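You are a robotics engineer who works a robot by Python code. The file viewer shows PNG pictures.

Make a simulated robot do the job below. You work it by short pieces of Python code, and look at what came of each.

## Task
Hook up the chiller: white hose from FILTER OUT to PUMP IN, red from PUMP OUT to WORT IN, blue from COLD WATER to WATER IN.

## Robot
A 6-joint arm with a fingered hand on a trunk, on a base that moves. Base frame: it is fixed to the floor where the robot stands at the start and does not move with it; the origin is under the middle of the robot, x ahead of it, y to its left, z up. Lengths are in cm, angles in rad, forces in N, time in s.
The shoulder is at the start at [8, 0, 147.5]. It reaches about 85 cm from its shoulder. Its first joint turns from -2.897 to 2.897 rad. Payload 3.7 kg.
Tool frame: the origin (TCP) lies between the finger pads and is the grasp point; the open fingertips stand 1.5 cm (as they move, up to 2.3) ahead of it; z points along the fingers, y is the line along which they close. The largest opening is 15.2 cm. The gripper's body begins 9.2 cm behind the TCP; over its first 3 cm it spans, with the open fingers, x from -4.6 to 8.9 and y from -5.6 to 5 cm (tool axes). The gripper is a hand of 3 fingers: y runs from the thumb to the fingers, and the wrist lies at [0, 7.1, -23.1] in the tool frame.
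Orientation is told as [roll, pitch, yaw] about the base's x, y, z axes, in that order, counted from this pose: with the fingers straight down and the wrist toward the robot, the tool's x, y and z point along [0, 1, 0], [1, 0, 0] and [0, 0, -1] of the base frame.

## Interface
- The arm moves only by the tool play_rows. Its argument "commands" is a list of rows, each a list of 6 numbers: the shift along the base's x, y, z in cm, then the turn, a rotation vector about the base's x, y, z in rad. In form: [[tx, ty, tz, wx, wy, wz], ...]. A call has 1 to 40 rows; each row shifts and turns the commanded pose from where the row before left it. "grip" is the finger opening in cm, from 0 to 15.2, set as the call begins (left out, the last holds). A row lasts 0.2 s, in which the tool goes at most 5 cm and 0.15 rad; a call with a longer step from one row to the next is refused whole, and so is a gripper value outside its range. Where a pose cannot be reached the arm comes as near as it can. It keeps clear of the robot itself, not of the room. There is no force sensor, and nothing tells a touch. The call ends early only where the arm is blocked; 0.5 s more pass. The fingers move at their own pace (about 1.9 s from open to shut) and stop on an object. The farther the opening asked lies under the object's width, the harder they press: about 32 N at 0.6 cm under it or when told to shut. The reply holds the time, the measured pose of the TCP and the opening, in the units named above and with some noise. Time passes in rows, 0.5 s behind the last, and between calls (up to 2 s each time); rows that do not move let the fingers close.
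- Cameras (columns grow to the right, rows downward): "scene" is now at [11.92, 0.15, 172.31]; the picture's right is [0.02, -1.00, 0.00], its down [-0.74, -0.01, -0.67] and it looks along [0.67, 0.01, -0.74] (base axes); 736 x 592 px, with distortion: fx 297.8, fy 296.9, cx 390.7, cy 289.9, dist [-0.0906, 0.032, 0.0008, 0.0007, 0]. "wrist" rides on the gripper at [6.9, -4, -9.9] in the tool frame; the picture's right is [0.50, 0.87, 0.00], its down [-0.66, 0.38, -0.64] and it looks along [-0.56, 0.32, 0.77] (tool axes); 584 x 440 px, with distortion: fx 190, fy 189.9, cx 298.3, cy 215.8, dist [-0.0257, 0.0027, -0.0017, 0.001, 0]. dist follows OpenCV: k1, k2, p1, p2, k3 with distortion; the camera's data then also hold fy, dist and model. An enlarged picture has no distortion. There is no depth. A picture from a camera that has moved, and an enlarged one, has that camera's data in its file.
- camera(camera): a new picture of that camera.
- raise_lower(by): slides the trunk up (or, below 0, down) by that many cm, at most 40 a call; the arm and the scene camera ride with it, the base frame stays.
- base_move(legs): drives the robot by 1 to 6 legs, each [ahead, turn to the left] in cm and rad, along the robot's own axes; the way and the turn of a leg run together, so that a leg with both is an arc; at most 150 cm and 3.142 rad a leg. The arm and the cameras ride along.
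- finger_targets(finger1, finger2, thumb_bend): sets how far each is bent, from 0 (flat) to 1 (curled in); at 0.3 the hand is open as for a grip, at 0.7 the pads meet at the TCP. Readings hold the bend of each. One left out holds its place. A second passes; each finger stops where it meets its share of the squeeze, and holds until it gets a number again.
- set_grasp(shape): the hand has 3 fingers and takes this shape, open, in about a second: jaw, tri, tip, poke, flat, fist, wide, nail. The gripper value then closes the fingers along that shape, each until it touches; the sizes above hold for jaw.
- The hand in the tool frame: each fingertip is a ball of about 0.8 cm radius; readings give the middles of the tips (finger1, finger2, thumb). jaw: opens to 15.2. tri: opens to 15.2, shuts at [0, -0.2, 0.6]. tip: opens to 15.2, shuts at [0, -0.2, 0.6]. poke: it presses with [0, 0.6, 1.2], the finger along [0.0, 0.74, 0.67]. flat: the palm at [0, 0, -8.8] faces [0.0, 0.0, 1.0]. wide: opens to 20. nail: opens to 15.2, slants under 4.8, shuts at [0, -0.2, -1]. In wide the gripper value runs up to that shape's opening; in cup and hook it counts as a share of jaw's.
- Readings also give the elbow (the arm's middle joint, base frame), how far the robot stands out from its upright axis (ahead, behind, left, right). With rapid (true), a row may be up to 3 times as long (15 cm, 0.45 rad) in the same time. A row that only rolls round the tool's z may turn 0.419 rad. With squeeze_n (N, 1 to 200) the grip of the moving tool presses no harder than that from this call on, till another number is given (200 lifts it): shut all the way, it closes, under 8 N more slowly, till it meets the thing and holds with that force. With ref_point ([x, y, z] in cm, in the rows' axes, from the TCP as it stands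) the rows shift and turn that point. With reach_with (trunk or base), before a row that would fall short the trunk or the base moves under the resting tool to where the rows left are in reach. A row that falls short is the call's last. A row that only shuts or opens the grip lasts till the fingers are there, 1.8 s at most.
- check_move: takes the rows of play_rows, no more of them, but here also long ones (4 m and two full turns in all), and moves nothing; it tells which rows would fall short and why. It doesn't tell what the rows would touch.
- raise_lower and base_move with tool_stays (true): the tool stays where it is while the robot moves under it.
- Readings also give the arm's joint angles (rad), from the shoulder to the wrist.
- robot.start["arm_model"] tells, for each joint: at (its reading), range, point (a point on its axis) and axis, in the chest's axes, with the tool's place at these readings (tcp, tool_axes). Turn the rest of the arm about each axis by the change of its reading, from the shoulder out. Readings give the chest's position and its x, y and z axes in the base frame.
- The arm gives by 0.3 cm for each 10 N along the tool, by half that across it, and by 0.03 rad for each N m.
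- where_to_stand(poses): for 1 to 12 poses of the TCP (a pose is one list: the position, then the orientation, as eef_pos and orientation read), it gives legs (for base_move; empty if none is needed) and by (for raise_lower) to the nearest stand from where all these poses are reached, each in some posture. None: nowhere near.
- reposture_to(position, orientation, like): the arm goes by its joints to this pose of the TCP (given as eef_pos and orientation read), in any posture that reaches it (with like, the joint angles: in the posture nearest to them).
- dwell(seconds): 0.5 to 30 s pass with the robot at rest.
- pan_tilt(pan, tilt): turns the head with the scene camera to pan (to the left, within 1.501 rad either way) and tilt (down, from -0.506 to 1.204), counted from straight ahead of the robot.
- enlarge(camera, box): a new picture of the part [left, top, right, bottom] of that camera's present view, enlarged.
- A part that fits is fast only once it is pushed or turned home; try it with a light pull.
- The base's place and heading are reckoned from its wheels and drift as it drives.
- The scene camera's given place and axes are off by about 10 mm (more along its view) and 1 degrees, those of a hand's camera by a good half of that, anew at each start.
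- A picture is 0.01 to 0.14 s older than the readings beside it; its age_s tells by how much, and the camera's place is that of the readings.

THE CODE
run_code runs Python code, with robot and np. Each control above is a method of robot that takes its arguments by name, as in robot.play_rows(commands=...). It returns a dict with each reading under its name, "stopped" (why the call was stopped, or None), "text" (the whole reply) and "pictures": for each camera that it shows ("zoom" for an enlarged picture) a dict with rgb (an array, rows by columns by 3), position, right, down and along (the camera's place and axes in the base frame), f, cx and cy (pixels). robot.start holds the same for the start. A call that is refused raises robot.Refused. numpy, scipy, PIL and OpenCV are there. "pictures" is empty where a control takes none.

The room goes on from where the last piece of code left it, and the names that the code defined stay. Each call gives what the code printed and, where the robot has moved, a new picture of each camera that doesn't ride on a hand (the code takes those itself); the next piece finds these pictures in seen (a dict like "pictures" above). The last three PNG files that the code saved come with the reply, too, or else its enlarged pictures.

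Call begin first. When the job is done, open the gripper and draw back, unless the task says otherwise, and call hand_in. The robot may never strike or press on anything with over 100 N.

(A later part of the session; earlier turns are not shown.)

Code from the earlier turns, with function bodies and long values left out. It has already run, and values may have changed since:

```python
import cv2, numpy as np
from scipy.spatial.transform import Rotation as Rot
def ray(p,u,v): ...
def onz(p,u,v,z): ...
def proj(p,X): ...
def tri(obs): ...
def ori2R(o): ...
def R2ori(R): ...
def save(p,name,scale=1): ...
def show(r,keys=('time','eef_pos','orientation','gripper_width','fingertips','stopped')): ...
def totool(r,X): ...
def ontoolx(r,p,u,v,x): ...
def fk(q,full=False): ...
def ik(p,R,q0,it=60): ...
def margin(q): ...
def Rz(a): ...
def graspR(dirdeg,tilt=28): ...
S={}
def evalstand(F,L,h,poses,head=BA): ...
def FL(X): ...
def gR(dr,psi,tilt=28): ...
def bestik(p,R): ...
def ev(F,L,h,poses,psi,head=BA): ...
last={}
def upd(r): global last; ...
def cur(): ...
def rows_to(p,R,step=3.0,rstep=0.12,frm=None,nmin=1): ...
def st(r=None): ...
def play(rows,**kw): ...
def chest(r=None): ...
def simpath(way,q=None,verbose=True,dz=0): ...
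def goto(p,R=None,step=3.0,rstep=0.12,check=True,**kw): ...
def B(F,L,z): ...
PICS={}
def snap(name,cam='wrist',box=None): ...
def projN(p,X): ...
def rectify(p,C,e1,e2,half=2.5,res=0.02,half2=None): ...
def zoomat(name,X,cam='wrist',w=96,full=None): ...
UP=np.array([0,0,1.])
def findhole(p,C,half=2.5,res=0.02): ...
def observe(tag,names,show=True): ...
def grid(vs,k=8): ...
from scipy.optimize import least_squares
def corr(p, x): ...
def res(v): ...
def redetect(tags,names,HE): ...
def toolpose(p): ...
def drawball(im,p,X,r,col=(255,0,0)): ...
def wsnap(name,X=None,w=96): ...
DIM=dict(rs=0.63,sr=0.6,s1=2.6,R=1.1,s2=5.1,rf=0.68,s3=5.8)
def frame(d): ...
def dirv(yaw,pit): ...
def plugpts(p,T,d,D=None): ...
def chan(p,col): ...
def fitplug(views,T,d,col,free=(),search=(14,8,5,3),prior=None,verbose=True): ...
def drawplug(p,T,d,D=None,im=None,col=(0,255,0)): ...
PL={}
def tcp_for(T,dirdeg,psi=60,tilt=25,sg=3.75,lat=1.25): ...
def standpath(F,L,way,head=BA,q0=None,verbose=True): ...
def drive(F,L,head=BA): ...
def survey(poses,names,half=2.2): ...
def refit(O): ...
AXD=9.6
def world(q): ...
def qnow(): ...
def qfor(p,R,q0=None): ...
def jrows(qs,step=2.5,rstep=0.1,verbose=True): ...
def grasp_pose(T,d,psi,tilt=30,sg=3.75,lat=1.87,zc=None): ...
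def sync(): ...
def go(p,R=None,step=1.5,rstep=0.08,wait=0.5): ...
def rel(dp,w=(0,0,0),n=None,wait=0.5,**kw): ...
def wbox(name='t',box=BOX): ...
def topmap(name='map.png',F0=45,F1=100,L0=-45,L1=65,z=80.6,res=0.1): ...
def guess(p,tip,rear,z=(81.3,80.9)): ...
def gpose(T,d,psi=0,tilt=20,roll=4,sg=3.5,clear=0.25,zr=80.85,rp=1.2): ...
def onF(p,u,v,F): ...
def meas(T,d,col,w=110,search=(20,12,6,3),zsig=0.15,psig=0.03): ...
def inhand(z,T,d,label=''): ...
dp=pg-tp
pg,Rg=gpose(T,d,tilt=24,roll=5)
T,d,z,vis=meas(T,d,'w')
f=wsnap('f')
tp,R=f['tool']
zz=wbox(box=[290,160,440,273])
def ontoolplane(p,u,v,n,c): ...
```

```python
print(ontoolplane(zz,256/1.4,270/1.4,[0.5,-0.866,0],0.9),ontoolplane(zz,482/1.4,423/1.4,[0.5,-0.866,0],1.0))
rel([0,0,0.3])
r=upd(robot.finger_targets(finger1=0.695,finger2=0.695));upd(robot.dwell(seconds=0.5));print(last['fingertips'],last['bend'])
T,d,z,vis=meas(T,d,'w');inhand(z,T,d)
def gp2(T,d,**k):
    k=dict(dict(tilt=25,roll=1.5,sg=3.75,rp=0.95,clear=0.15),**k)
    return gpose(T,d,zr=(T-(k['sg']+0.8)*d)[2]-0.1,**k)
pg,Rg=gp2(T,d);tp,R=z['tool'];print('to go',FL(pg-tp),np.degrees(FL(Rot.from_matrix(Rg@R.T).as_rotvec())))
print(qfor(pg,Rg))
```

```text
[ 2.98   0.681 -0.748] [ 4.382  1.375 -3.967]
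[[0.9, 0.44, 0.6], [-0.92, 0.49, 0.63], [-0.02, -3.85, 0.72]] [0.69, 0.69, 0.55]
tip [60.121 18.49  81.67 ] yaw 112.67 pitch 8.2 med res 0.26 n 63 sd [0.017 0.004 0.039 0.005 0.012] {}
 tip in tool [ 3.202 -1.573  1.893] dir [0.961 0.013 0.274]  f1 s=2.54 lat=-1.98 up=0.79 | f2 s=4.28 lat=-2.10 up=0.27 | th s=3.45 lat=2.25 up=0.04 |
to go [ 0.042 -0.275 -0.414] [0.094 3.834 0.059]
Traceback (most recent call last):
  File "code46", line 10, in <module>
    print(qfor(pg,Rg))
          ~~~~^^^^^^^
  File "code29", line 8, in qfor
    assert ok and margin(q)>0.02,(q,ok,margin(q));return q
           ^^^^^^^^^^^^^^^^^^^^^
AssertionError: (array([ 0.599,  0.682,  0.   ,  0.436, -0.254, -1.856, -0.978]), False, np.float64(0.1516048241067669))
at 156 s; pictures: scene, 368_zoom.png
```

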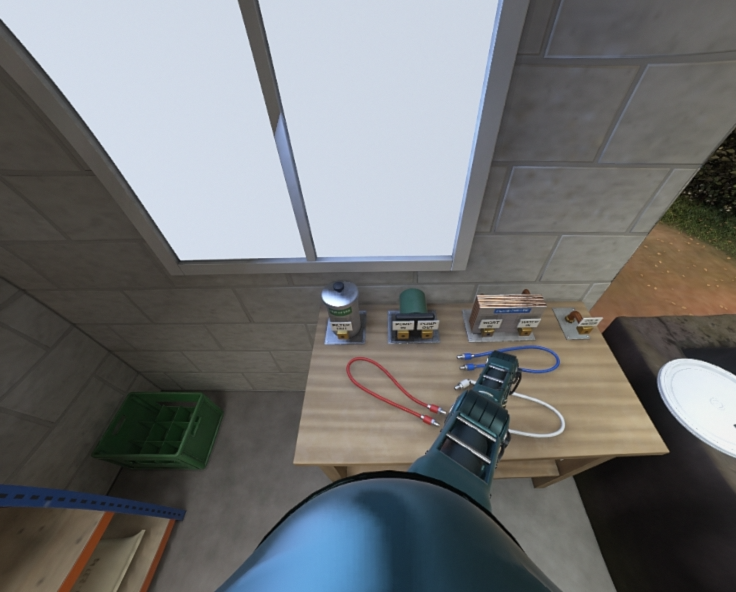

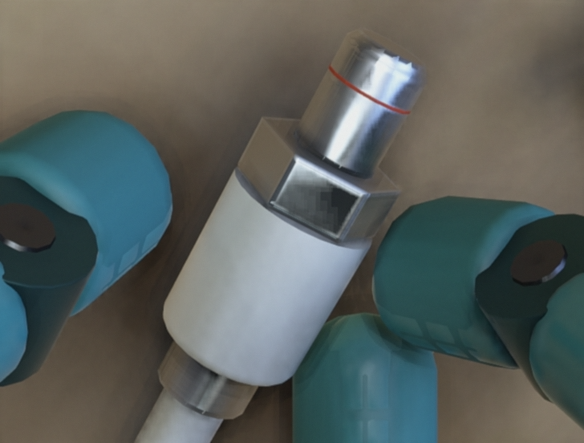

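```python
upd(robot.raise_lower(by=-0.7,tool_stays=True));upd(robot.dwell(seconds=0.5));st()
T,d,z,vis=meas(T,d,'w');inhand(z,T,d)
pg,Rg=gp2(T,d,roll=2.5);tp,R=z['tool'];print('to go',FL(pg-tp),np.degrees(FL(Rot.from_matrix(Rg@R.T).as_rotvec())))
print(qfor(pg,Rg))
rel(pg-tp,Rot.from_matrix(Rg@R.T).as_rotvec(),n=3)
T,d,z,vis=meas(T,d,'w');inhand(z,T,d);st();save(vis,'v.png',1.3)
```

```text
t 157.5 pos [58.6, 26.21, 82.22] ori [0.42, -0.09, 0.394] q [0.614, 0.634, 0.0, 0.567, -0.244, -1.878, -1.018] stopped None
tip [60.12  18.489 81.667] yaw 112.66 pitch 8.12 med res 0.23 n 63 sd [0.016 0.004 0.038 0.005 0.012] {}
 tip in tool [ 3.194 -1.573  1.893] dir [0.961 0.013 0.275]  f1 s=2.54 lat=-1.98 up=0.79 | f2 s=4.28 lat=-2.10 up=0.27 | th s=3.44 lat=2.24 up=0.04 |
to go [ 0.034 -0.285 -0.422] [0.333 2.878 0.048]
Traceback (most recent call last):
  File "code47", line 5, in <module>
    print(qfor(pg,Rg))
          ~~~~^^^^^^^
  File "code29", line 8, in qfor
    assert ok and margin(q)>0.02,(q,ok,margin(q));return q
           ^^^^^^^^^^^^^^^^^^^^^
AssertionError: (array([ 0.607,  0.788,  0.   ,  0.215, -0.249, -1.729, -0.961]), False, np.float64(0.17996707274283152))
at 158 s; pictures: scene, 373_zoom.png
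```

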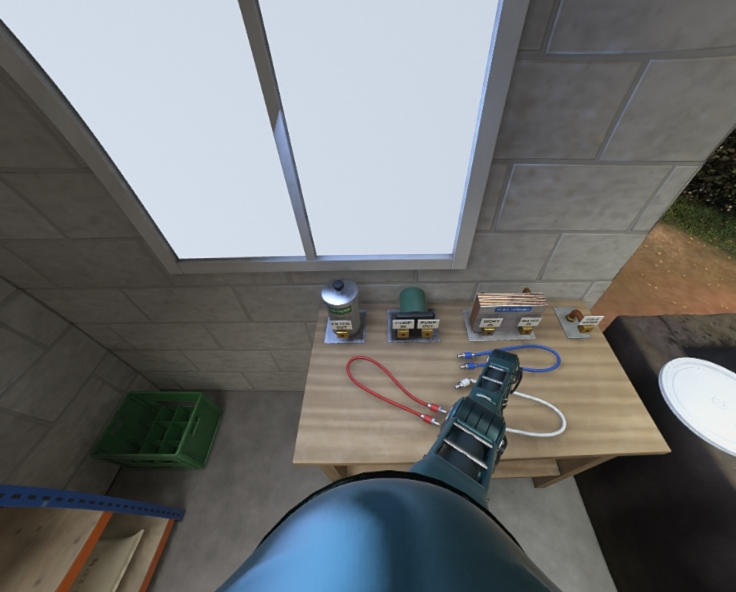

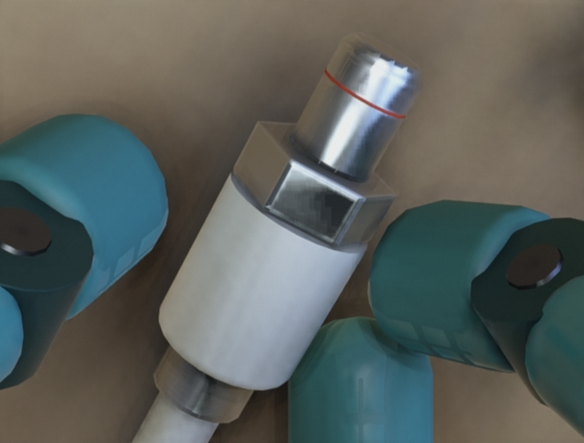

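```python
pg,Rg=gp2(T,d,roll=4,tilt=24.5);tp,R=z['tool'];dp=pg-tp;print(FL(dp))
print(qfor(pg-[0,0,dp[2]],Rg))
rel([dp[0],dp[1],0],Rot.from_matrix(Rg@R.T).as_rotvec(),n=2)
upd(robot.raise_lower(by=-0.3));upd(robot.dwell(seconds=0.5))
T,d,z,vis=meas(T,d,'w');inhand(z,T,d);st();save(vis,'v.png',1.3)
```

```text
[ 0.019 -0.283 -0.44 ]
[ 0.613  0.669  0.     0.494 -0.251 -1.859 -1.009]
tip [60.097 18.497 81.559] yaw 112.77 pitch 8.5 med res 0.23 n 57 sd [0.015 0.005 0.036 0.005 0.013] {}
 tip in tool [ 3.54  -1.474  1.792] dir [0.961 0.007 0.275]  f1 s=2.85 lat=-1.90 up=0.54 | f2 s=4.59 lat=-2.00 up=0.01 | th s=3.75 lat=2.44 up=0.01 |
t 160.1 pos [58.72, 26.0, 81.82] ori [0.426, -0.063, 0.395] q [0.611, 0.703, 0.0, 0.417, -0.251, -1.822, -0.995] stopped None
at 160 s; pictures: scene, v.png
```

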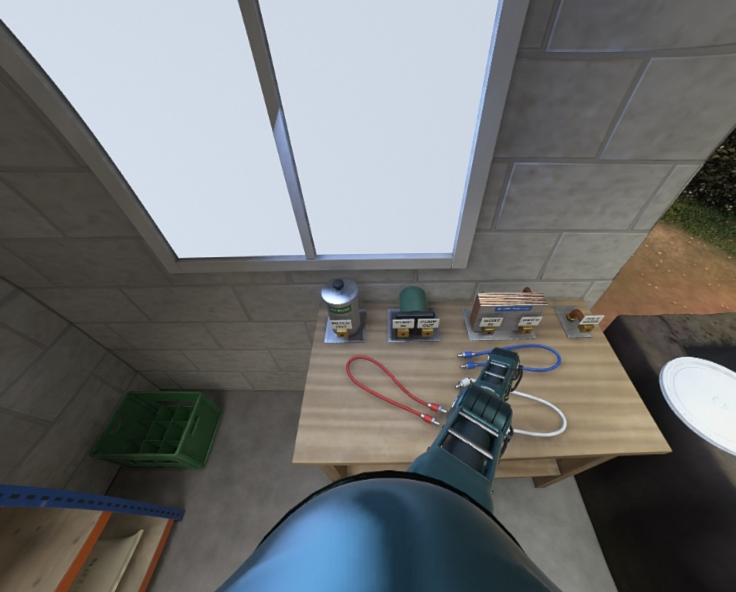

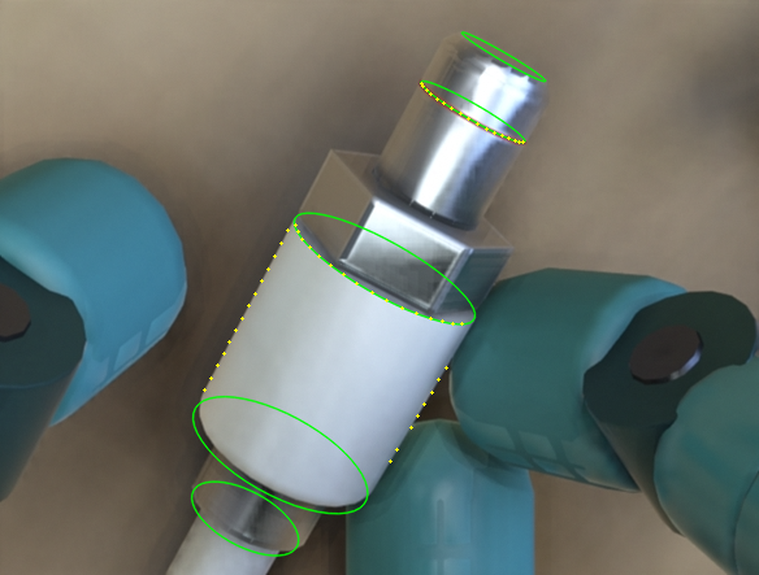

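```python
def heldmeas(col,Tt,dt,w=110,search=(20,12,6,3),label=''):
    tp,R=sync();T=tp+R@Tt;d=R@dt
    z=wsnap('m',T-2.2*d,w)
    T2,d2,D,vis=fitplug([z],T,d,col,search=search,prior=lambda T_,d_:np.r_[(d_-d)/0.15,(T_-T)/0.8])
    Tt,dt=inhand(z,T2,d2,label);return Tt,dt,z,vis[0]
Tt,dt=inhand(z,T,d)
r=upd(robot.finger_targets(thumb_bend=0.66));upd(robot.dwell(seconds=1));print(last['fingertips'],last['bend'])
Tt,dt,z,v1=heldmeas('w',Tt+[0,0.3,0],dt)
upd(robot.raise_lower(by=1.5));upd(robot.dwell(seconds=1));print(last['fingertips'],last['bend'])
Tt,dt,z,v2=heldmeas('w',Tt,dt)
save(np.hstack([v1,v2]),'v.png',1.3)
```

```text
tip in tool [ 3.54  -1.474  1.792] dir [0.961 0.007 0.275]  f1 s=2.85 lat=-1.90 up=0.54 | f2 s=4.59 lat=-2.00 up=0.01 | th s=3.75 lat=2.44 up=0.01 |
[[1.05, 0.55, 0.76], [-1.04, 0.57, 0.64], [0.01, -2.53, 0.98]] [0.68, 0.68, 0.66]
tip [60.64  18.6   81.537] yaw 110.6 pitch 8.73 med res 0.06 n 43 sd [0.016 0.005 0.035 0.007 0.014] {}
 tip in tool [ 3.473 -0.894  2.112] dir [0.961 0.043 0.274]  f1 s=2.64 lat=-1.53 up=0.71 | f2 s=4.68 lat=-1.66 up=0.26 | th s=3.71 lat=1.48 up=0.06 |
[[1.05, 0.55, 0.76], [-1.04, 0.57, 0.64], [0.01, -2.53, 0.98]] [0.68, 0.68, 0.66]
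tip [60.722 18.602 82.883] yaw 110.99 pitch 9.53 med res 0.02 n 45 sd [0.017 0.004 0.037 0.007 0.014] {}
 tip in tool [ 3.483 -0.898  2.07 ] dir [0.965 0.04  0.26 ]  f1 s=2.63 lat=-1.52 up=0.72 | f2 s=4.68 lat=-1.64 up=0.30 | th s=3.70 lat=1.49 up=0.06 |
at 164 s; pictures: scene, v.png
```

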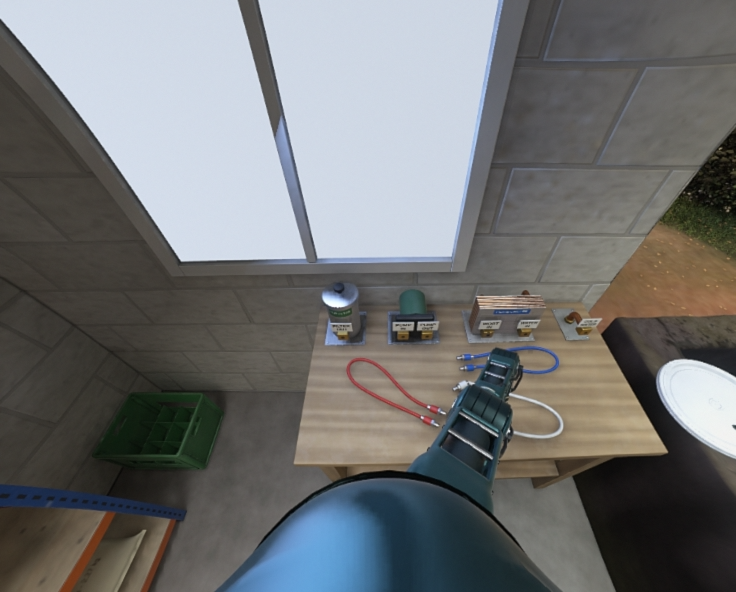

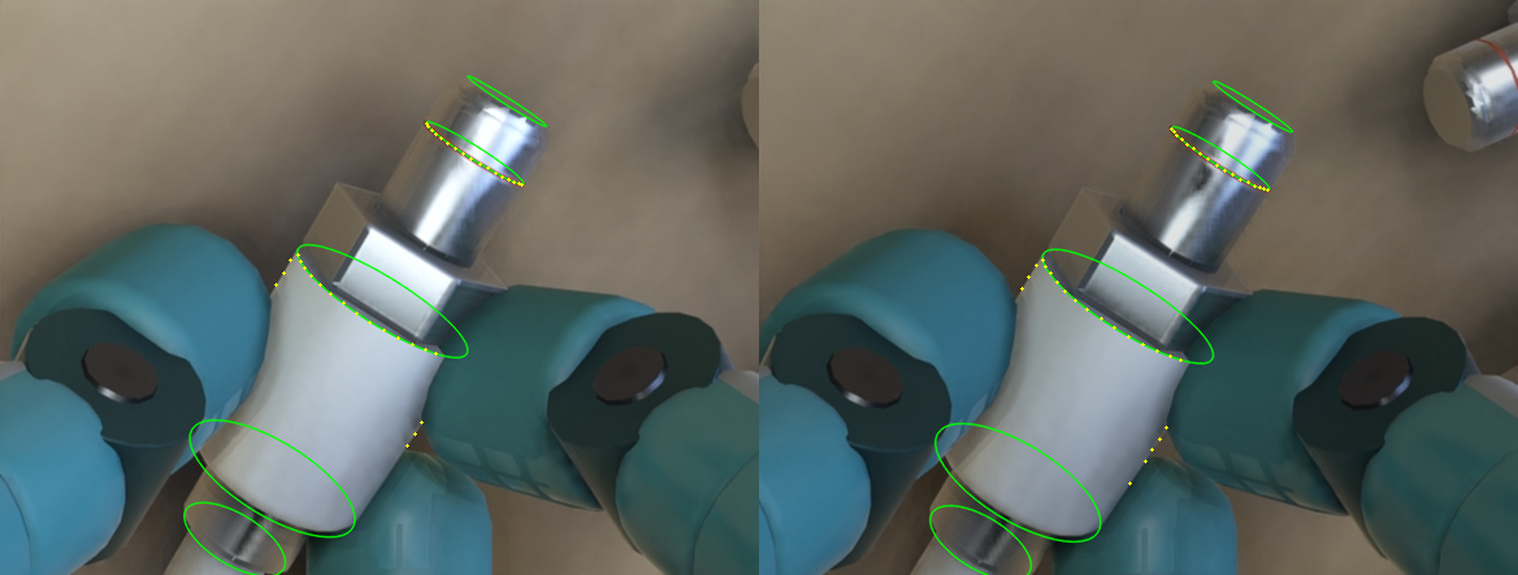

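```python
upd(robot.dwell(seconds=6));Tt,dt,z,v1=heldmeas('w',Tt,dt,label='wait')
upd(robot.raise_lower(by=1.5));Tt,dt,z,v1=heldmeas('w',Tt,dt,label='up')
for k in range(2):
    rel(B(-2,2,0),[0,0,-0.1],n=3,wait=0);rel(B(2,-2,0),[0,0,0.1],n=3)
    Tt,dt,z,v2=heldmeas('w',Tt,dt,label='wiggle')
st();save(np.hstack([v1,v2]),'v.png',1.3)
```

```text
tip [60.721 18.604 82.886] yaw 111.01 pitch 9.62 med res 0.01 n 42 sd [0.017 0.004 0.037 0.007 0.015] {}
wait tip in tool [ 3.485 -0.898  2.067] dir [0.965 0.04  0.258]  f1 s=2.63 lat=-1.52 up=0.72 | f2 s=4.68 lat=-1.64 up=0.30 | th s=3.70 lat=1.49 up=0.07 |
tip [60.707 18.509 84.253] yaw 111.04 pitch 10.04 med res 0.04 n 42 sd [0.018 0.004 0.04  0.007 0.015] {}
up tip in tool [ 3.484 -0.897  2.062] dir [0.967 0.04  0.251]  f1 s=2.62 lat=-1.51 up=0.74 | f2 s=4.67 lat=-1.64 up=0.34 | th s=3.70 lat=1.49 up=0.09 |
tip [60.781 18.725 84.419] yaw 110.99 pitch 9.88 med res 0.05 n 42 sd [0.017 0.004 0.038 0.007 0.014] {}
wiggle tip in tool [ 3.479 -0.891  2.062] dir [0.967 0.04  0.252]  f1 s=2.62 lat=-1.51 up=0.74 | f2 s=4.50 lat=-1.72 up=0.18 | th s=3.63 lat=1.41 up=0.09 |
tip [60.723 18.648 84.371] yaw 110.94 pitch 9.72 med res 0.04 n 42 sd [0.017 0.004 0.038 0.007 0.014] {}
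wiggle tip in tool [ 3.468 -0.884  2.072] dir [0.967 0.04  0.253]  f1 s=2.61 lat=-1.50 up=0.74 | f2 s=4.70 lat=-1.59 up=0.14 | th s=3.62 lat=1.42 up=0.09 |
t 177.0 pos [58.6, 26.03, 84.82] ori [0.422, -0.063, 0.397] q [0.609, 0.696, 0.0, 0.428, -0.251, -1.824, -0.991] stopped None
at 177 s; pictures: scene, v.png
```

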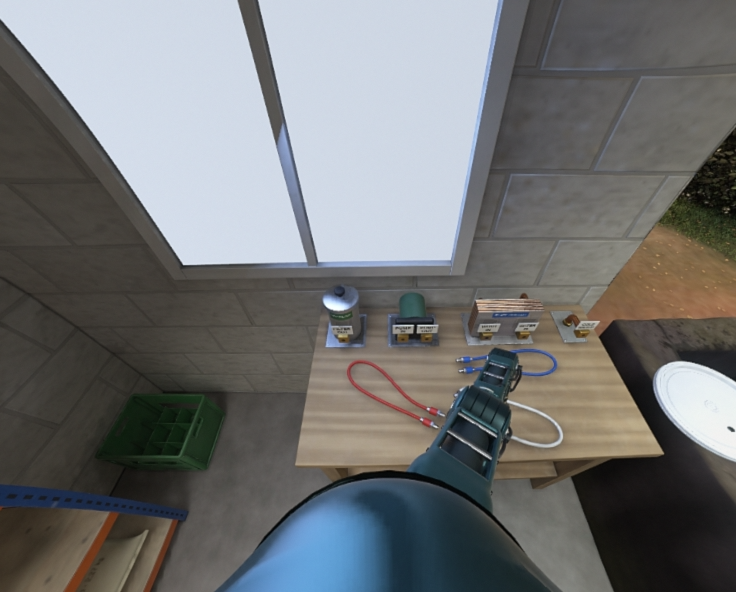

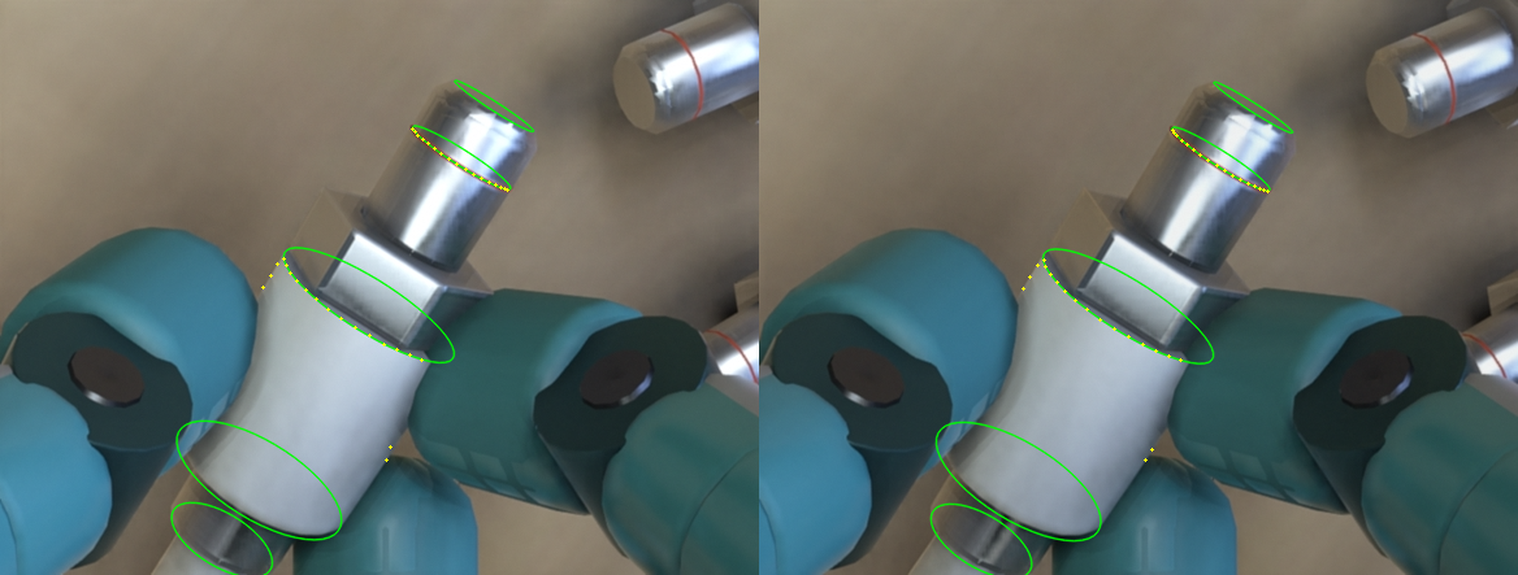

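```python
def holdpose(Tt,dt,T,dirdeg,pitch=0,roll=0,ydir=np.array([0,1.,0])):
    "tool pose that puts the held plug's tip at T; roll>0 leans the hand to the plug's left"
    d=dirv(np.radians(dirdeg),np.radians(pitch));rt=np.cross(d,UP);rt/=np.linalg.norm(rt)
    rt=Rot.from_rotvec(-d*np.radians(roll)).as_matrix()@rt
    y=ydir-dt*(ydir@dt);y/=np.linalg.norm(y)
    R=np.array([d,rt,np.cross(d,rt)]).T@np.array([dt,y,np.cross(dt,y)])
    return np.array(T)-R@Tt,R
def trace(q0,q1,n=8,dz=0):
    for k in range(n+1):
        q=q0+(q1-q0)*k/n;p,R=world(q);p=p+[0,0,dz*k/n];T=p+R@Tt;d=R@dt
        print('  tip',np.round(FL(T),1),'yaw',round(np.degrees(np.arctan2(d[1],d[0]))),'pitch',round(np.degrees(np.arcsin(d[2]))),'roll',round(np.degrees(np.arcsin((R@[0,1,0])[2]))),'m',round(margin(q),2))
AXV=dirv(np.radians(AXD),0)
print(FL(last['chest position']))
for h in (134,138,142,145):
    p,R=holdpose(Tt,dt,S['FO']-5*AXV,AXD,0,18);p2,R2=holdpose(Tt,dt,S['FO']+1.8*AXV,AXD,0,18)
    print(h);standpath(24.5,34.9,[(p,R,h),(p2,R2,h)],head=0.151)
p,R=holdpose(Tt,dt,B(78,42,84.5),35,8,10)
q1=qfor(p,R,np.array([-0.2,0.45,0,1.2,0.6,-1.1,1.2]));trace(qnow(),q1)
```

```text
[ 24.62   34.888 144.7  ]
134
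     [82.666 48.67  86.637] 134 [-0.338  0.542  0.     1.295  0.322 -1.537  1.768] 0.47 True
     [89.465 48.564 86.637] 134 [-0.298  0.804  0.     0.795  0.344 -1.325  1.651] 0.56 True
138
     [82.666 48.67  86.637] 138 [-0.338  0.534  0.     1.159  0.327 -1.4    1.721] 0.61 True
     [89.465 48.564 86.637] 138 [-0.298  0.865  0.     0.513  0.373 -1.118  1.569] 0.48 True
142
     [82.666 48.67  86.637] 142 [-0.338  0.548  0.     0.98   0.34  -1.245  1.666] 0.76 True
     [89.465 48.564 86.637] 142 [-0.297  1.089  0.    -0.132  0.464 -0.725  1.386] -0.17 False
145
     [82.666 48.67  86.637] 145 [-0.338  0.584  0.     0.798  0.361 -1.107  1.611] 0.76 True
     [89.465 48.564 86.637] 145 [-0.298  0.905  0.     0.193  0.4   -0.848  1.484] 0.16 False
  tip [60.7 18.7 84.3] yaw 111 pitch 10 roll 4 m 0.17
  tip [65.5 20.6 82.1] yaw 103 pitch 3 roll 8 m 0.21
  tip [69.9 22.8 80.9] yaw 94 pitch -1 roll 12 m 0.25
  tip [73.6 25.4 80.4] yaw 84 pitch -2 roll 17 m 0.29
  tip [76.4 28.1 80.6] yaw 74 pitch -2 roll 20 m 0.33
  tip [78.3 31.2 81.3] yaw 64 pitch 1 roll 22 m 0.36
  tip [79.2 34.5 82.2] yaw 54 pitch 4 roll 20 m 0.4
  tip [79.1 38.1 83.3] yaw 44 pitch 7 roll 16 m 0.44
  tip [78.  42.  84.5] yaw 35 pitch 8 roll 10 m 0.48
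at 177 s; pictures: none, as the robot has not moved
```

```python
def carryplan(wps,q0=None,prs=((0,4,8,12,16,20),(0,5,10,15,20,25)),want=(6,10),verbose=True):
    c,Rc=chest();q=qnow() if q0 is None else q0;out=[]
    for T,yaw in wps:
        best=None
        for pi in prs[0]:
            for ro in prs[1]:
                p,R=holdpose(Tt,dt,T,yaw,pi,ro);qq,ok=ik(Rc.T@(p-c),Rc.T@R,q,it=40)
                if not ok: continue
                m=min(margin(qq),qq[3]-0.3)
                sc=min(m,0.2)*200-abs(pi-want[0])*0.5-abs(ro-want[1])*0.4
                if best is None or sc>best[0]: best=(sc,qq,pi,ro,p,R,m)
        if best is None: print('none at',FL(T));return out
        q=best[1];out.append((best[4],best[5]))
        if verbose: print('  ',np.round(FL(T),1),yaw,'pitch',best[2],'roll',best[3],q,round(best[6],2))
    return out
wps=[(B(64,20,85),105),(B(68,22,85),96),(B(72,25,85),86),(B(75,28,85),75),(B(77.5,32,85),64),(B(79,36,85),52),(B(80,41,85),40),(B(82,45,85),28),(B(84,48,85),17)]
W=carryplan(wps)
simpath(W)
```

```text
[64. 20. 85.] 105 pitch 16 roll 15 [ 0.69   0.635  0.     0.553 -0.03  -1.824 -1.019] 0.18
   [68. 22. 85.] 96 pitch 12 roll 10 [ 0.588  0.689  0.     0.477  0.03  -1.826 -0.75 ] 0.18
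   [72. 25. 85.] 86 pitch 12 roll 10 [ 0.523  0.66   0.     0.535  0.181 -1.832 -0.519] 0.18
   [75. 28. 85.] 75 pitch 16 roll 10 [ 0.494  0.6    0.     0.611  0.371 -1.809 -0.331] 0.2
   [77.5 32.  85. ] 64 pitch 8 roll 20 [ 0.303  0.297  0.     1.226  0.408 -1.782  0.147] 0.23
   [79. 36. 85.] 52 pitch 4 roll 10 [ 0.19   0.383  0.     1.109  0.518 -1.788  0.494] 0.22
   [80. 41. 85.] 40 pitch 4 roll 10 [ 0.039  0.313  0.     1.219  0.585 -1.632  0.825] 0.38
   [82. 45. 85.] 28 pitch 4 roll 10 [-0.105  0.324  0.     1.203  0.588 -1.429  1.116] 0.58
   [84. 48. 85.] 17 pitch 4 roll 10 [-0.222  0.375  0.     1.122  0.547 -1.238  1.366] 0.77
   [61.  27.6 85.2] [ 0.69   0.635  0.     0.553 -0.03  -1.824 -1.019] minmargin 0.17 sing 1.82 True
   [64.1 30.1 85.5] [ 0.588  0.689  0.     0.477  0.03  -1.826 -0.75 ] minmargin 0.17 sing 1.83 True
   [66.8 33.6 85.5] [ 0.523  0.66   0.     0.535  0.181 -1.832 -0.519] minmargin 0.17 sing 1.83 True
   [68.4 37.1 85.2] [ 0.494  0.6    0.     0.611  0.371 -1.809 -0.331] minmargin 0.18 sing 1.81 True
   [69.1 41.7 85.9] [ 0.303  0.297  0.     1.226  0.408 -1.782  0.147] minmargin 0.16 sing 1.78 True
   [69.4 46.2 86. ] [ 0.19   0.383  0.     1.109  0.518 -1.788  0.494] minmargin 0.21 sing 1.79 True
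   [68.7 51.7 86. ] [ 0.039  0.313  0.     1.219  0.585 -1.632  0.825] minmargin 0.29 sing 1.63 True
   [69.4 56.6 86. ] [-0.105  0.324  0.     1.203  0.588 -1.43   1.116] minmargin 0.47 sing 1.43 True
   [70.3 60.6 86. ] [-0.222  0.375  0.     1.122  0.547 -1.238  1.366] minmargin 0.67 sing 1.24 True
at 177 s; pictures: none, as the robot has not moved
```

```python
def carry(W,col,step=1.2,rstep=0.05):
    global Tt,dt
    frm=sync();vs=[]
    for p,R in W:
        rows=rows_to(p,R,step,rstep,frm=frm);frm=(p,R)
        c=robot.check_move(commands=rows[:40]);w=c.get('would fall short')
        if w and str(w).startswith('row'): print('CHECK:',c['text']);break
        play(rows);T0=Tt.copy()
        Tt,dt,z,v=heldmeas(col,Tt,dt,search=(12,6,3));vs.append(v)
        if np.linalg.norm(Tt-T0)>0.25: print('plug moved in the hand');break
    save(vs[-1],'v.png')
W=[holdpose(Tt,dt,*wps[0],15,12),holdpose(Tt,dt,*wps[1],13,11),holdpose(Tt,dt,*wps[2],12,11),holdpose(Tt,dt,*wps[3],11,15)]
simpath(W);carry(W,'w');st();topmap()
```

```text
[61.1 27.6 85.3] [ 0.664  0.686  0.     0.454 -0.062 -1.801 -0.987] minmargin 0.19 sing 1.8 True
   [64.1 30.1 85.4] [ 0.6    0.684  0.     0.479  0.045 -1.818 -0.767] minmargin 0.19 sing 1.81 True
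   [66.8 33.6 85.5] [ 0.526  0.626  0.     0.607  0.187 -1.853 -0.516] minmargin 0.15 sing 1.84 True
   [68.3 37.1 85.6] [ 0.456  0.449  0.     0.951  0.338 -1.875 -0.219] minmargin 0.12 sing 1.88 True
tip [64.115 20.019 84.903] yaw 104.88 pitch 14.11 med res 0.13 n 42 sd [0.024 0.006 0.04  0.01  0.014] {}
 tip in tool [ 3.454 -0.877  2.117] dir [0.963 0.041 0.265]  f1 s=2.62 lat=-1.36 up=0.97 | f2 s=4.69 lat=-1.55 up=0.37 | th s=3.62 lat=1.42 up=-0.12 |
tip [68.147 21.942 85.006] yaw 96.25 pitch 12.86 med res 0.08 n 43 sd [0.022 0.004 0.041 0.009 0.014] {}
 tip in tool [ 3.455 -0.884  2.11 ] dir [0.964 0.038 0.262]  f1 s=2.62 lat=-1.37 up=0.96 | f2 s=4.70 lat=-1.54 up=0.35 | th s=3.61 lat=1.43 up=-0.10 |
tip [72.329 24.983 84.711] yaw 86.1 pitch 11.78 med res 0.2 n 50 sd [0.029 0.008 0.055 0.011 0.017] {}
 tip in tool [ 3.324 -0.795  2.401] dir [0.965 0.043 0.258]  f1 s=2.56 lat=-1.23 up=1.26 | f2 s=4.64 lat=-1.41 up=0.67 | th s=3.57 lat=1.56 up=0.21 |
plug moved in the hand
t 181.6 pos [66.82, 33.76, 85.49] ori [0.463, -0.198, -0.068] q [0.525, 0.641, 0.0, 0.576, 0.185, -1.836, -0.525] stopped None
at 182 s; pictures: scene, v.png, map.png
```

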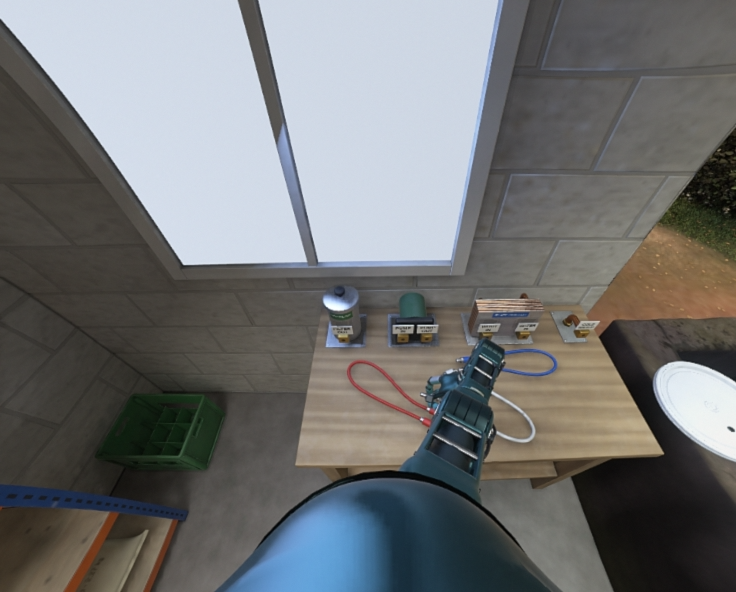

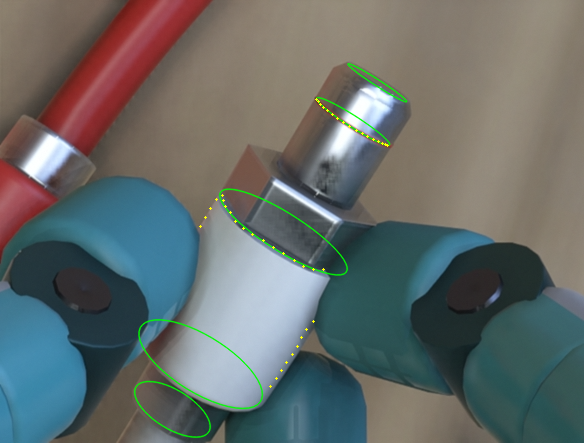

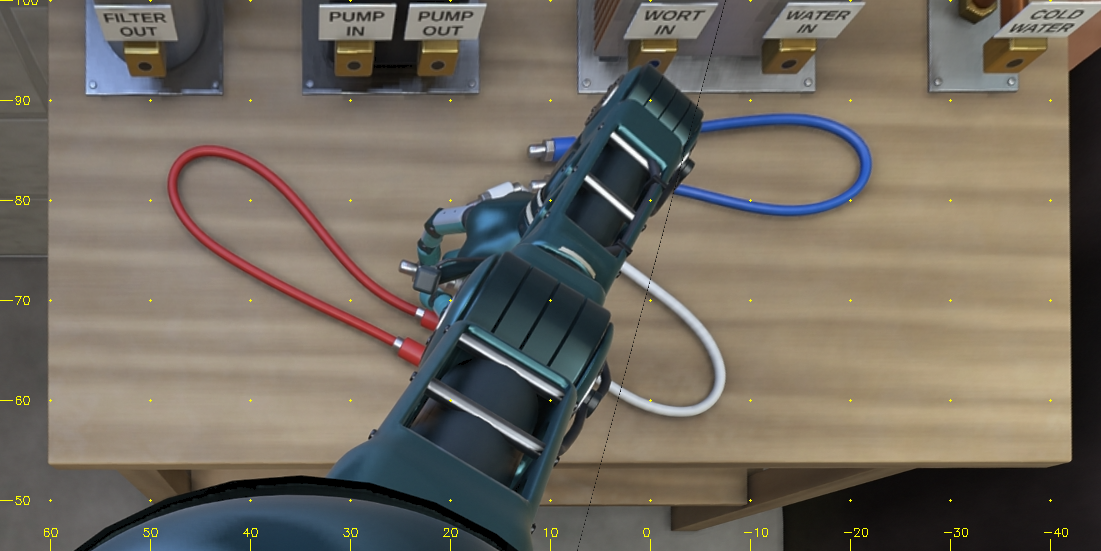

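```python
DIM.update(rho=0.2)
SEG=[(0,14),(14,28),(28,45),(45,66),(66,85)]
def plugpts(p,T,d,D=None):
    D=D or DIM;cam=np.array(p['position']);c=cam-T;ca=c@d;cp=c-ca*d;rho=np.linalg.norm(cp);u=cp/rho;v=np.cross(d,u)
    def ring(s,r,a):
        s,a=np.broadcast_arrays(np.atleast_1d(s),np.atleast_1d(a));return T-s[:,None]*d+r*(np.cos(a)[:,None]*u+np.sin(a)[:,None]*v)
    a0=np.arccos(D['R']/rho);P=[];Q=[];K=[]
    s=np.linspace(D['s1']+0.08,D['s2']-0.35,14)
    for sg in (1,-1): P.append(ring(s,D['R'],sg*a0));Q.append(ring(s,D['R']+0.05,sg*a0));K+=[0]*14
    a=np.linspace(-1.25,1.25,17);P.append(ring(D['s1'],D['R'],a));Q.append(ring(D['s1']-0.05,D['R'],a));K+=[1]*17
    a=np.linspace(-1.35,1.35,21);P.append(ring(D['sr'],D['rs'],a));Q.append(ring(D['sr']-0.05,D['rs'],a));K+=[2]*21
    a=np.linspace(-1.4,1.4,19)
    if (cam-(T-D['s2']*d))@d<0: a=a+np.pi
    C=ring(D['s2']-D['rho'],D['R']-D['rho'],a);tg=-np.sin(a)[:,None]*u+np.cos(a)[:,None]*v
    n=np.cross(C-cam,tg);n/=np.linalg.norm(n,axis=1)[:,None];n*=np.sign(-(n@d))[:,None]
    P.append(C+D['rho']*n);Q.append(C+(D['rho']+0.05)*n);K+=[3]*19
    return np.vstack(P),np.vstack(Q),np.array(K)
def fitplug(views,T,d,col,free=(),search=(14,8,5,3),prior=None,verbose=True,held=False):
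    x=np.r_[T,np.arctan2(d[1],d[0]),np.arcsin(d[2]),[DIM[k] for k in free]]
    CH=[chan(p,col) for p in views]
    def un(x): 
        D=dict(DIM);D.update(zip(free,x[5:]));return x[:3],dirv(x[3],x[4]),D
    for W in search:
        M=[]
        for p,(sl,rd,teal) in zip(views,CH):
            P,Q,K=plugpts(p,*un(x));a=projN(p,P);n=projN(p,Q)-a
            t=np.vstack([np.gradient(a[i:j],axis=0) for i,j in SEG])
            nn=np.c_[t[:,1],-t[:,0]];nn/=np.linalg.norm(nn,axis=1)[:,None];nn*=np.sign((nn*n).sum(1))[:,None]
            ts=np.arange(-W,W+.01,0.25);mx=(a[:,0,None]+nn[:,0,None]*ts).astype(np.float32);my=(a[:,1,None]+nn[:,1,None]*ts).astype(np.float32)
            g=-np.gradient(cv2.GaussianBlur(cv2.remap(sl,mx,my,cv2.INTER_LINEAR,borderMode=cv2.BORDER_REPLICATE),(9,1),2),axis=1)*4
            rr=cv2.GaussianBlur(cv2.remap(rd,mx,my,cv2.INTER_LINEAR,borderMode=cv2.BORDER_REPLICATE),(9,1),2)
            sc=np.where(K[:,None]==2,(rr-np.median(rr,axis=1)[:,None])*0.6,g);j=sc.argmax(1);best=sc.max(1)
            tgt=a+nn*ts[j][:,None];H_,W_=sl.shape
            ins=(tgt[:,0]>2)&(tgt[:,0]<W_-3)&(tgt[:,1]>2)&(tgt[:,1]<H_-3)
            tl=np.zeros(len(a),bool)
            for k in (-4,0,4,8):
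                y=tgt+k*nn;tl|=teal[np.clip(y[:,1].astype(int),0,H_-1),np.clip(y[:,0].astype(int),0,W_-1)]>0
            ok=ins&~tl&(best>5)&(j>0)&(j<len(ts)-1)
            if held: ok[4:14]=False;ok[18:28]=False
            M.append((tgt,nn,ok))
        def rs(x):
            out=[]
            for p,(tgt,nn,ok) in zip(views,M):
                P,Q,K=plugpts(p,*un(x));out.append(((projN(p,P)-tgt)*nn).sum(1)[ok])
            if prior is not None: out.append(prior(*un(x)[:2]))
            return np.concatenate(out)
        so=least_squares(rs,x,loss='cauchy',f_scale=max(0.7,W/5));x=so.x
    T,d,D=un(x)
    cov=np.linalg.pinv(so.jac.T@so.jac)
    if verbose: print('tip',FL(T),'yaw',round(np.degrees(x[3]),2),'pitch',round(np.degrees(x[4]),2),'res',round(np.median(np.abs(so.fun)),2),'n',len(so.fun),'sd',np.sqrt(np.diag(cov))[:5],{k:round(float(D[k]),3) for k in free})
    vis=[]
    for p,(tgt,nn,ok) in zip(views,M):
        im=drawplug(p,T,d,D)
        for t in tgt[ok]: cv2.circle(im,(int(round(t[0])),int(round(t[1]))),1,(255,255,0),-1)
        vis.append(im)
    return T,d,D,vis
vv=[]
for k,(T0,d0) in [('v1_c',(B(60.3,18.45,81.55),dirv(np.radians(112),0.14))),('v2_c',(B(60.3,18.45,81.55),dirv(np.radians(112),0.14))),('mz_c',(B(60.17,6.24,81.5),dirv(np.radians(126.4),0.12))),('mz_c',(B(64.11,7.43,81.15),dirv(np.radians(122.2),0.08))),('l2z_c',(B(60.17,6.24,81.5),dirv(np.radians(126.4),0.12))),('l2z_c',(B(64.11,7.43,81.15),dirv(np.radians(122.2),0.08)))]:
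    T_,d_,D,vis=fitplug([PICS[k]],T0,d0,'w',free=('s2','rho','rs','s1'),search=(20,12,8,4,3));vv+=vis
save(grid(vv,3),'v.png')
```

```text
tip [60.277 18.485 81.67 ] yaw 113.22 pitch 9.88 res 0.04 n 79 sd [0.048 0.015 0.071 0.011 0.015] {'s2': 4.814, 'rho': 0.211, 'rs': 0.598, 's1': 2.397}
tip [60.294 18.423 81.577] yaw 113.0 pitch 9.24 res 0.01 n 64 sd [0.038 0.032 0.069 0.01  0.015] {'s2': 4.826, 'rho': 0.239, 'rs': 0.589, 's1': 2.405}
tip [60.145  6.223 81.733] yaw 126.59 pitch 9.2 res 0.03 n 78 sd [0.017 0.018 0.107 0.005 0.024] {'s2': 4.791, 'rho': 0.192, 'rs': 0.513, 's1': 2.389}
tip [64.041  7.386 81.345] yaw 122.53 pitch 4.7 res 0.02 n 82 sd [0.026 0.02  0.09  0.007 0.019] {'s2': 4.788, 'rho': 0.169, 'rs': 0.554, 's1': 2.393}
tip [60.145  6.338 81.929] yaw 126.56 pitch 10.5 res 0.02 n 79 sd [0.023 0.038 0.157 0.003 0.033] {'s2': 4.787, 'rho': 0.141, 'rs': 0.596, 's1': 2.389}
tip [64.03   7.484 81.506] yaw 122.52 pitch 5.45 res 0.01 n 80 sd [0.042 0.025 0.141 0.006 0.031] {'s2': 4.778, 'rho': 0.145, 'rs': 0.594, 's1': 2.386}
at 182 s; pictures: v.png
```

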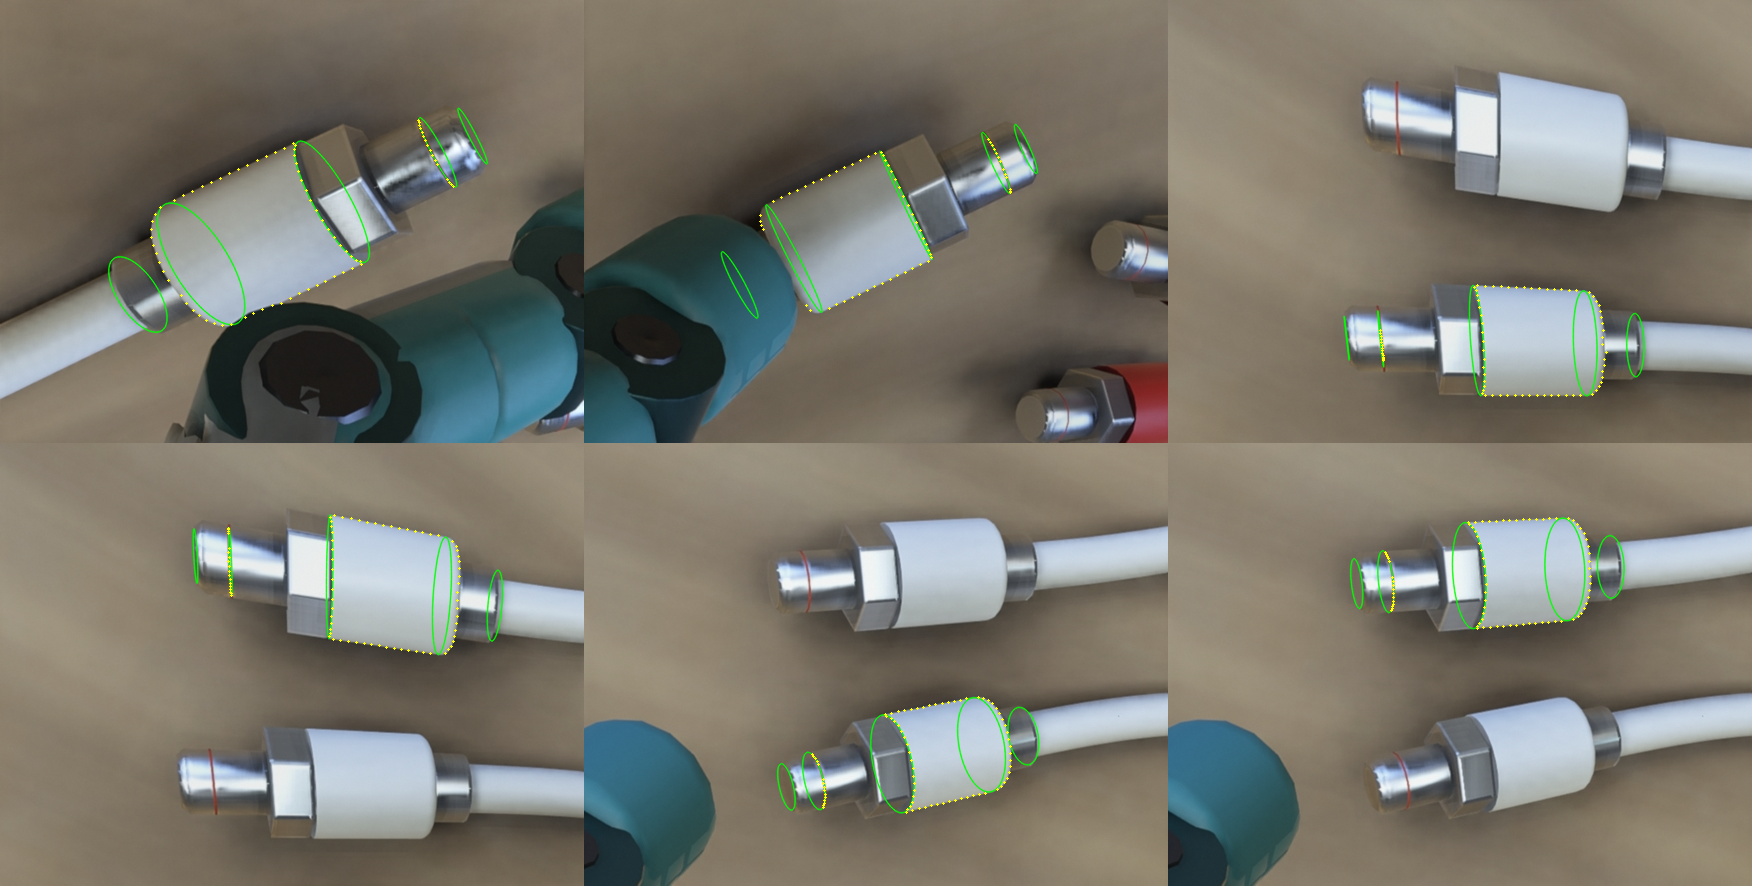

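```python
DIM.update(s2=4.8,s1=2.4,rs=0.6,rho=0.2,R=1.05,s3=5.6)
def heldmeas(col,Tt,dt,w=97,search=(20,12,6,3),label='',verbose=False):
    tp,R=sync();T=tp+R@Tt;d=R@dt
    z=wsnap('m',T-2.4*d,w)
    T2,d2,D,vis=fitplug([z],T,d,col,search=search,prior=lambda T_,d_:np.r_[(d_-d)/0.15,(T_-T)/0.8],held=True,verbose=verbose)
    Tt,dt=inhand(z,T2,d2,label);return Tt,dt,z,vis[0]
Tt=np.array([3.455,-0.884,2.11])
for i in range(3): Tt,dt,z,v=heldmeas('w',Tt,dt,search=(10,6,3,3),verbose=True)
save(v,'v.png',1.5)
```

```text
tip [72.131 25.018 85.085] yaw 86.65 pitch 11.73 res 0.09 n 45 sd [0.02  0.004 0.035 0.005 0.006] {}
 tip in tool [ 3.492 -0.916  2.031] dir [0.966 0.034 0.257]  f1 s=2.64 lat=-1.41 up=0.90 | f2 s=4.72 lat=-1.57 up=0.30 | th s=3.62 lat=1.40 up=-0.16 |
tip [72.136 25.017 85.085] yaw 86.57 pitch 11.76 res 0.05 n 47 sd [0.02  0.004 0.035 0.005 0.006] {}
 tip in tool [ 3.492 -0.912  2.032] dir [0.966 0.035 0.257]  f1 s=2.63 lat=-1.41 up=0.90 | f2 s=4.71 lat=-1.57 up=0.30 | th s=3.62 lat=1.40 up=-0.16 |
tip [72.137 25.017 85.084] yaw 86.55 pitch 11.75 res 0.06 n 45 sd [0.021 0.005 0.037 0.005 0.007] {}
 tip in tool [ 3.491 -0.911  2.034] dir [0.966 0.036 0.257]  f1 s=2.63 lat=-1.41 up=0.90 | f2 s=4.71 lat=-1.57 up=0.30 | th s=3.62 lat=1.40 up=-0.16 |
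at 182 s; pictures: v.png
```

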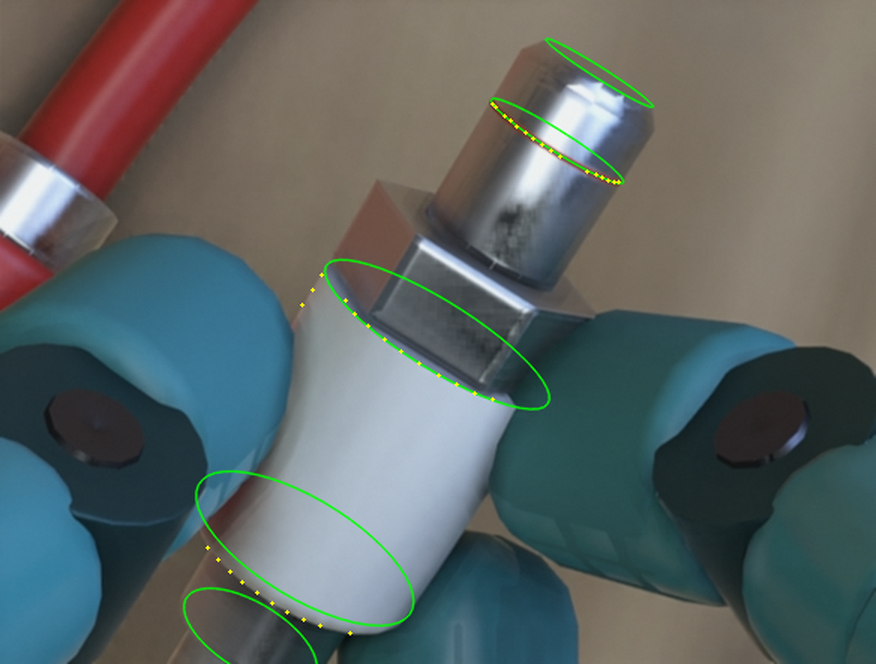

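```python
W=[holdpose(Tt,dt,*wps[3],11,15),holdpose(Tt,dt,*wps[4],9,15),holdpose(Tt,dt,*wps[5],7,13),holdpose(Tt,dt,*wps[6],5,12)]
simpath(W);carry(W,'w');st();topmap(F0=40);save(snap('t'),'w.png',1.3)
```

```text
[68.3 37.1 85.5] [ 0.459  0.451  0.     0.942  0.342 -1.87  -0.222] minmargin 0.13 sing 1.87 True
   [69.3 41.7 85.7] [ 0.331  0.369  0.     1.097  0.445 -1.817  0.117] minmargin 0.15 sing 1.82 True
   [69.3 46.2 85.8] [ 0.2    0.321  0.     1.187  0.528 -1.737  0.462] minmargin 0.22 sing 1.74 True
   [68.7 51.7 85.9] [ 0.029  0.283  0.     1.259  0.569 -1.599  0.824] minmargin 0.33 sing 1.6 True
 tip in tool [ 3.484 -0.91   2.05 ] dir [0.966 0.034 0.258]  f1 s=2.63 lat=-1.34 up=0.99 | f2 s=4.71 lat=-1.54 up=0.40 | th s=3.62 lat=1.40 up=-0.23 |
 tip in tool [ 3.494 -0.935  2.041] dir [0.967 0.024 0.253]  f1 s=2.65 lat=-1.34 up=1.00 | f2 s=4.74 lat=-1.51 up=0.42 | th s=3.61 lat=1.41 up=-0.23 |
 tip in tool [ 3.498 -0.947  2.027] dir [0.969 0.019 0.246]  f1 s=2.66 lat=-1.37 up=0.95 | f2 s=4.74 lat=-1.51 up=0.38 | th s=3.60 lat=1.42 up=-0.17 |
 tip in tool [ 3.513 -0.971  2.008] dir [0.971 0.007 0.238]  f1 s=2.61 lat=-1.46 up=1.01 | f2 s=4.93 lat=-1.65 up=0.40 | th s=3.60 lat=1.44 up=-0.14 |
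t 189.0 pos [68.59, 51.59, 85.9] ori [0.345, -0.207, -0.859] q [0.035, 0.279, 0.0, 1.26, 0.574, -1.595, 0.822] stopped None
at 189 s; pictures: scene, v.png, map.png, w.png
```

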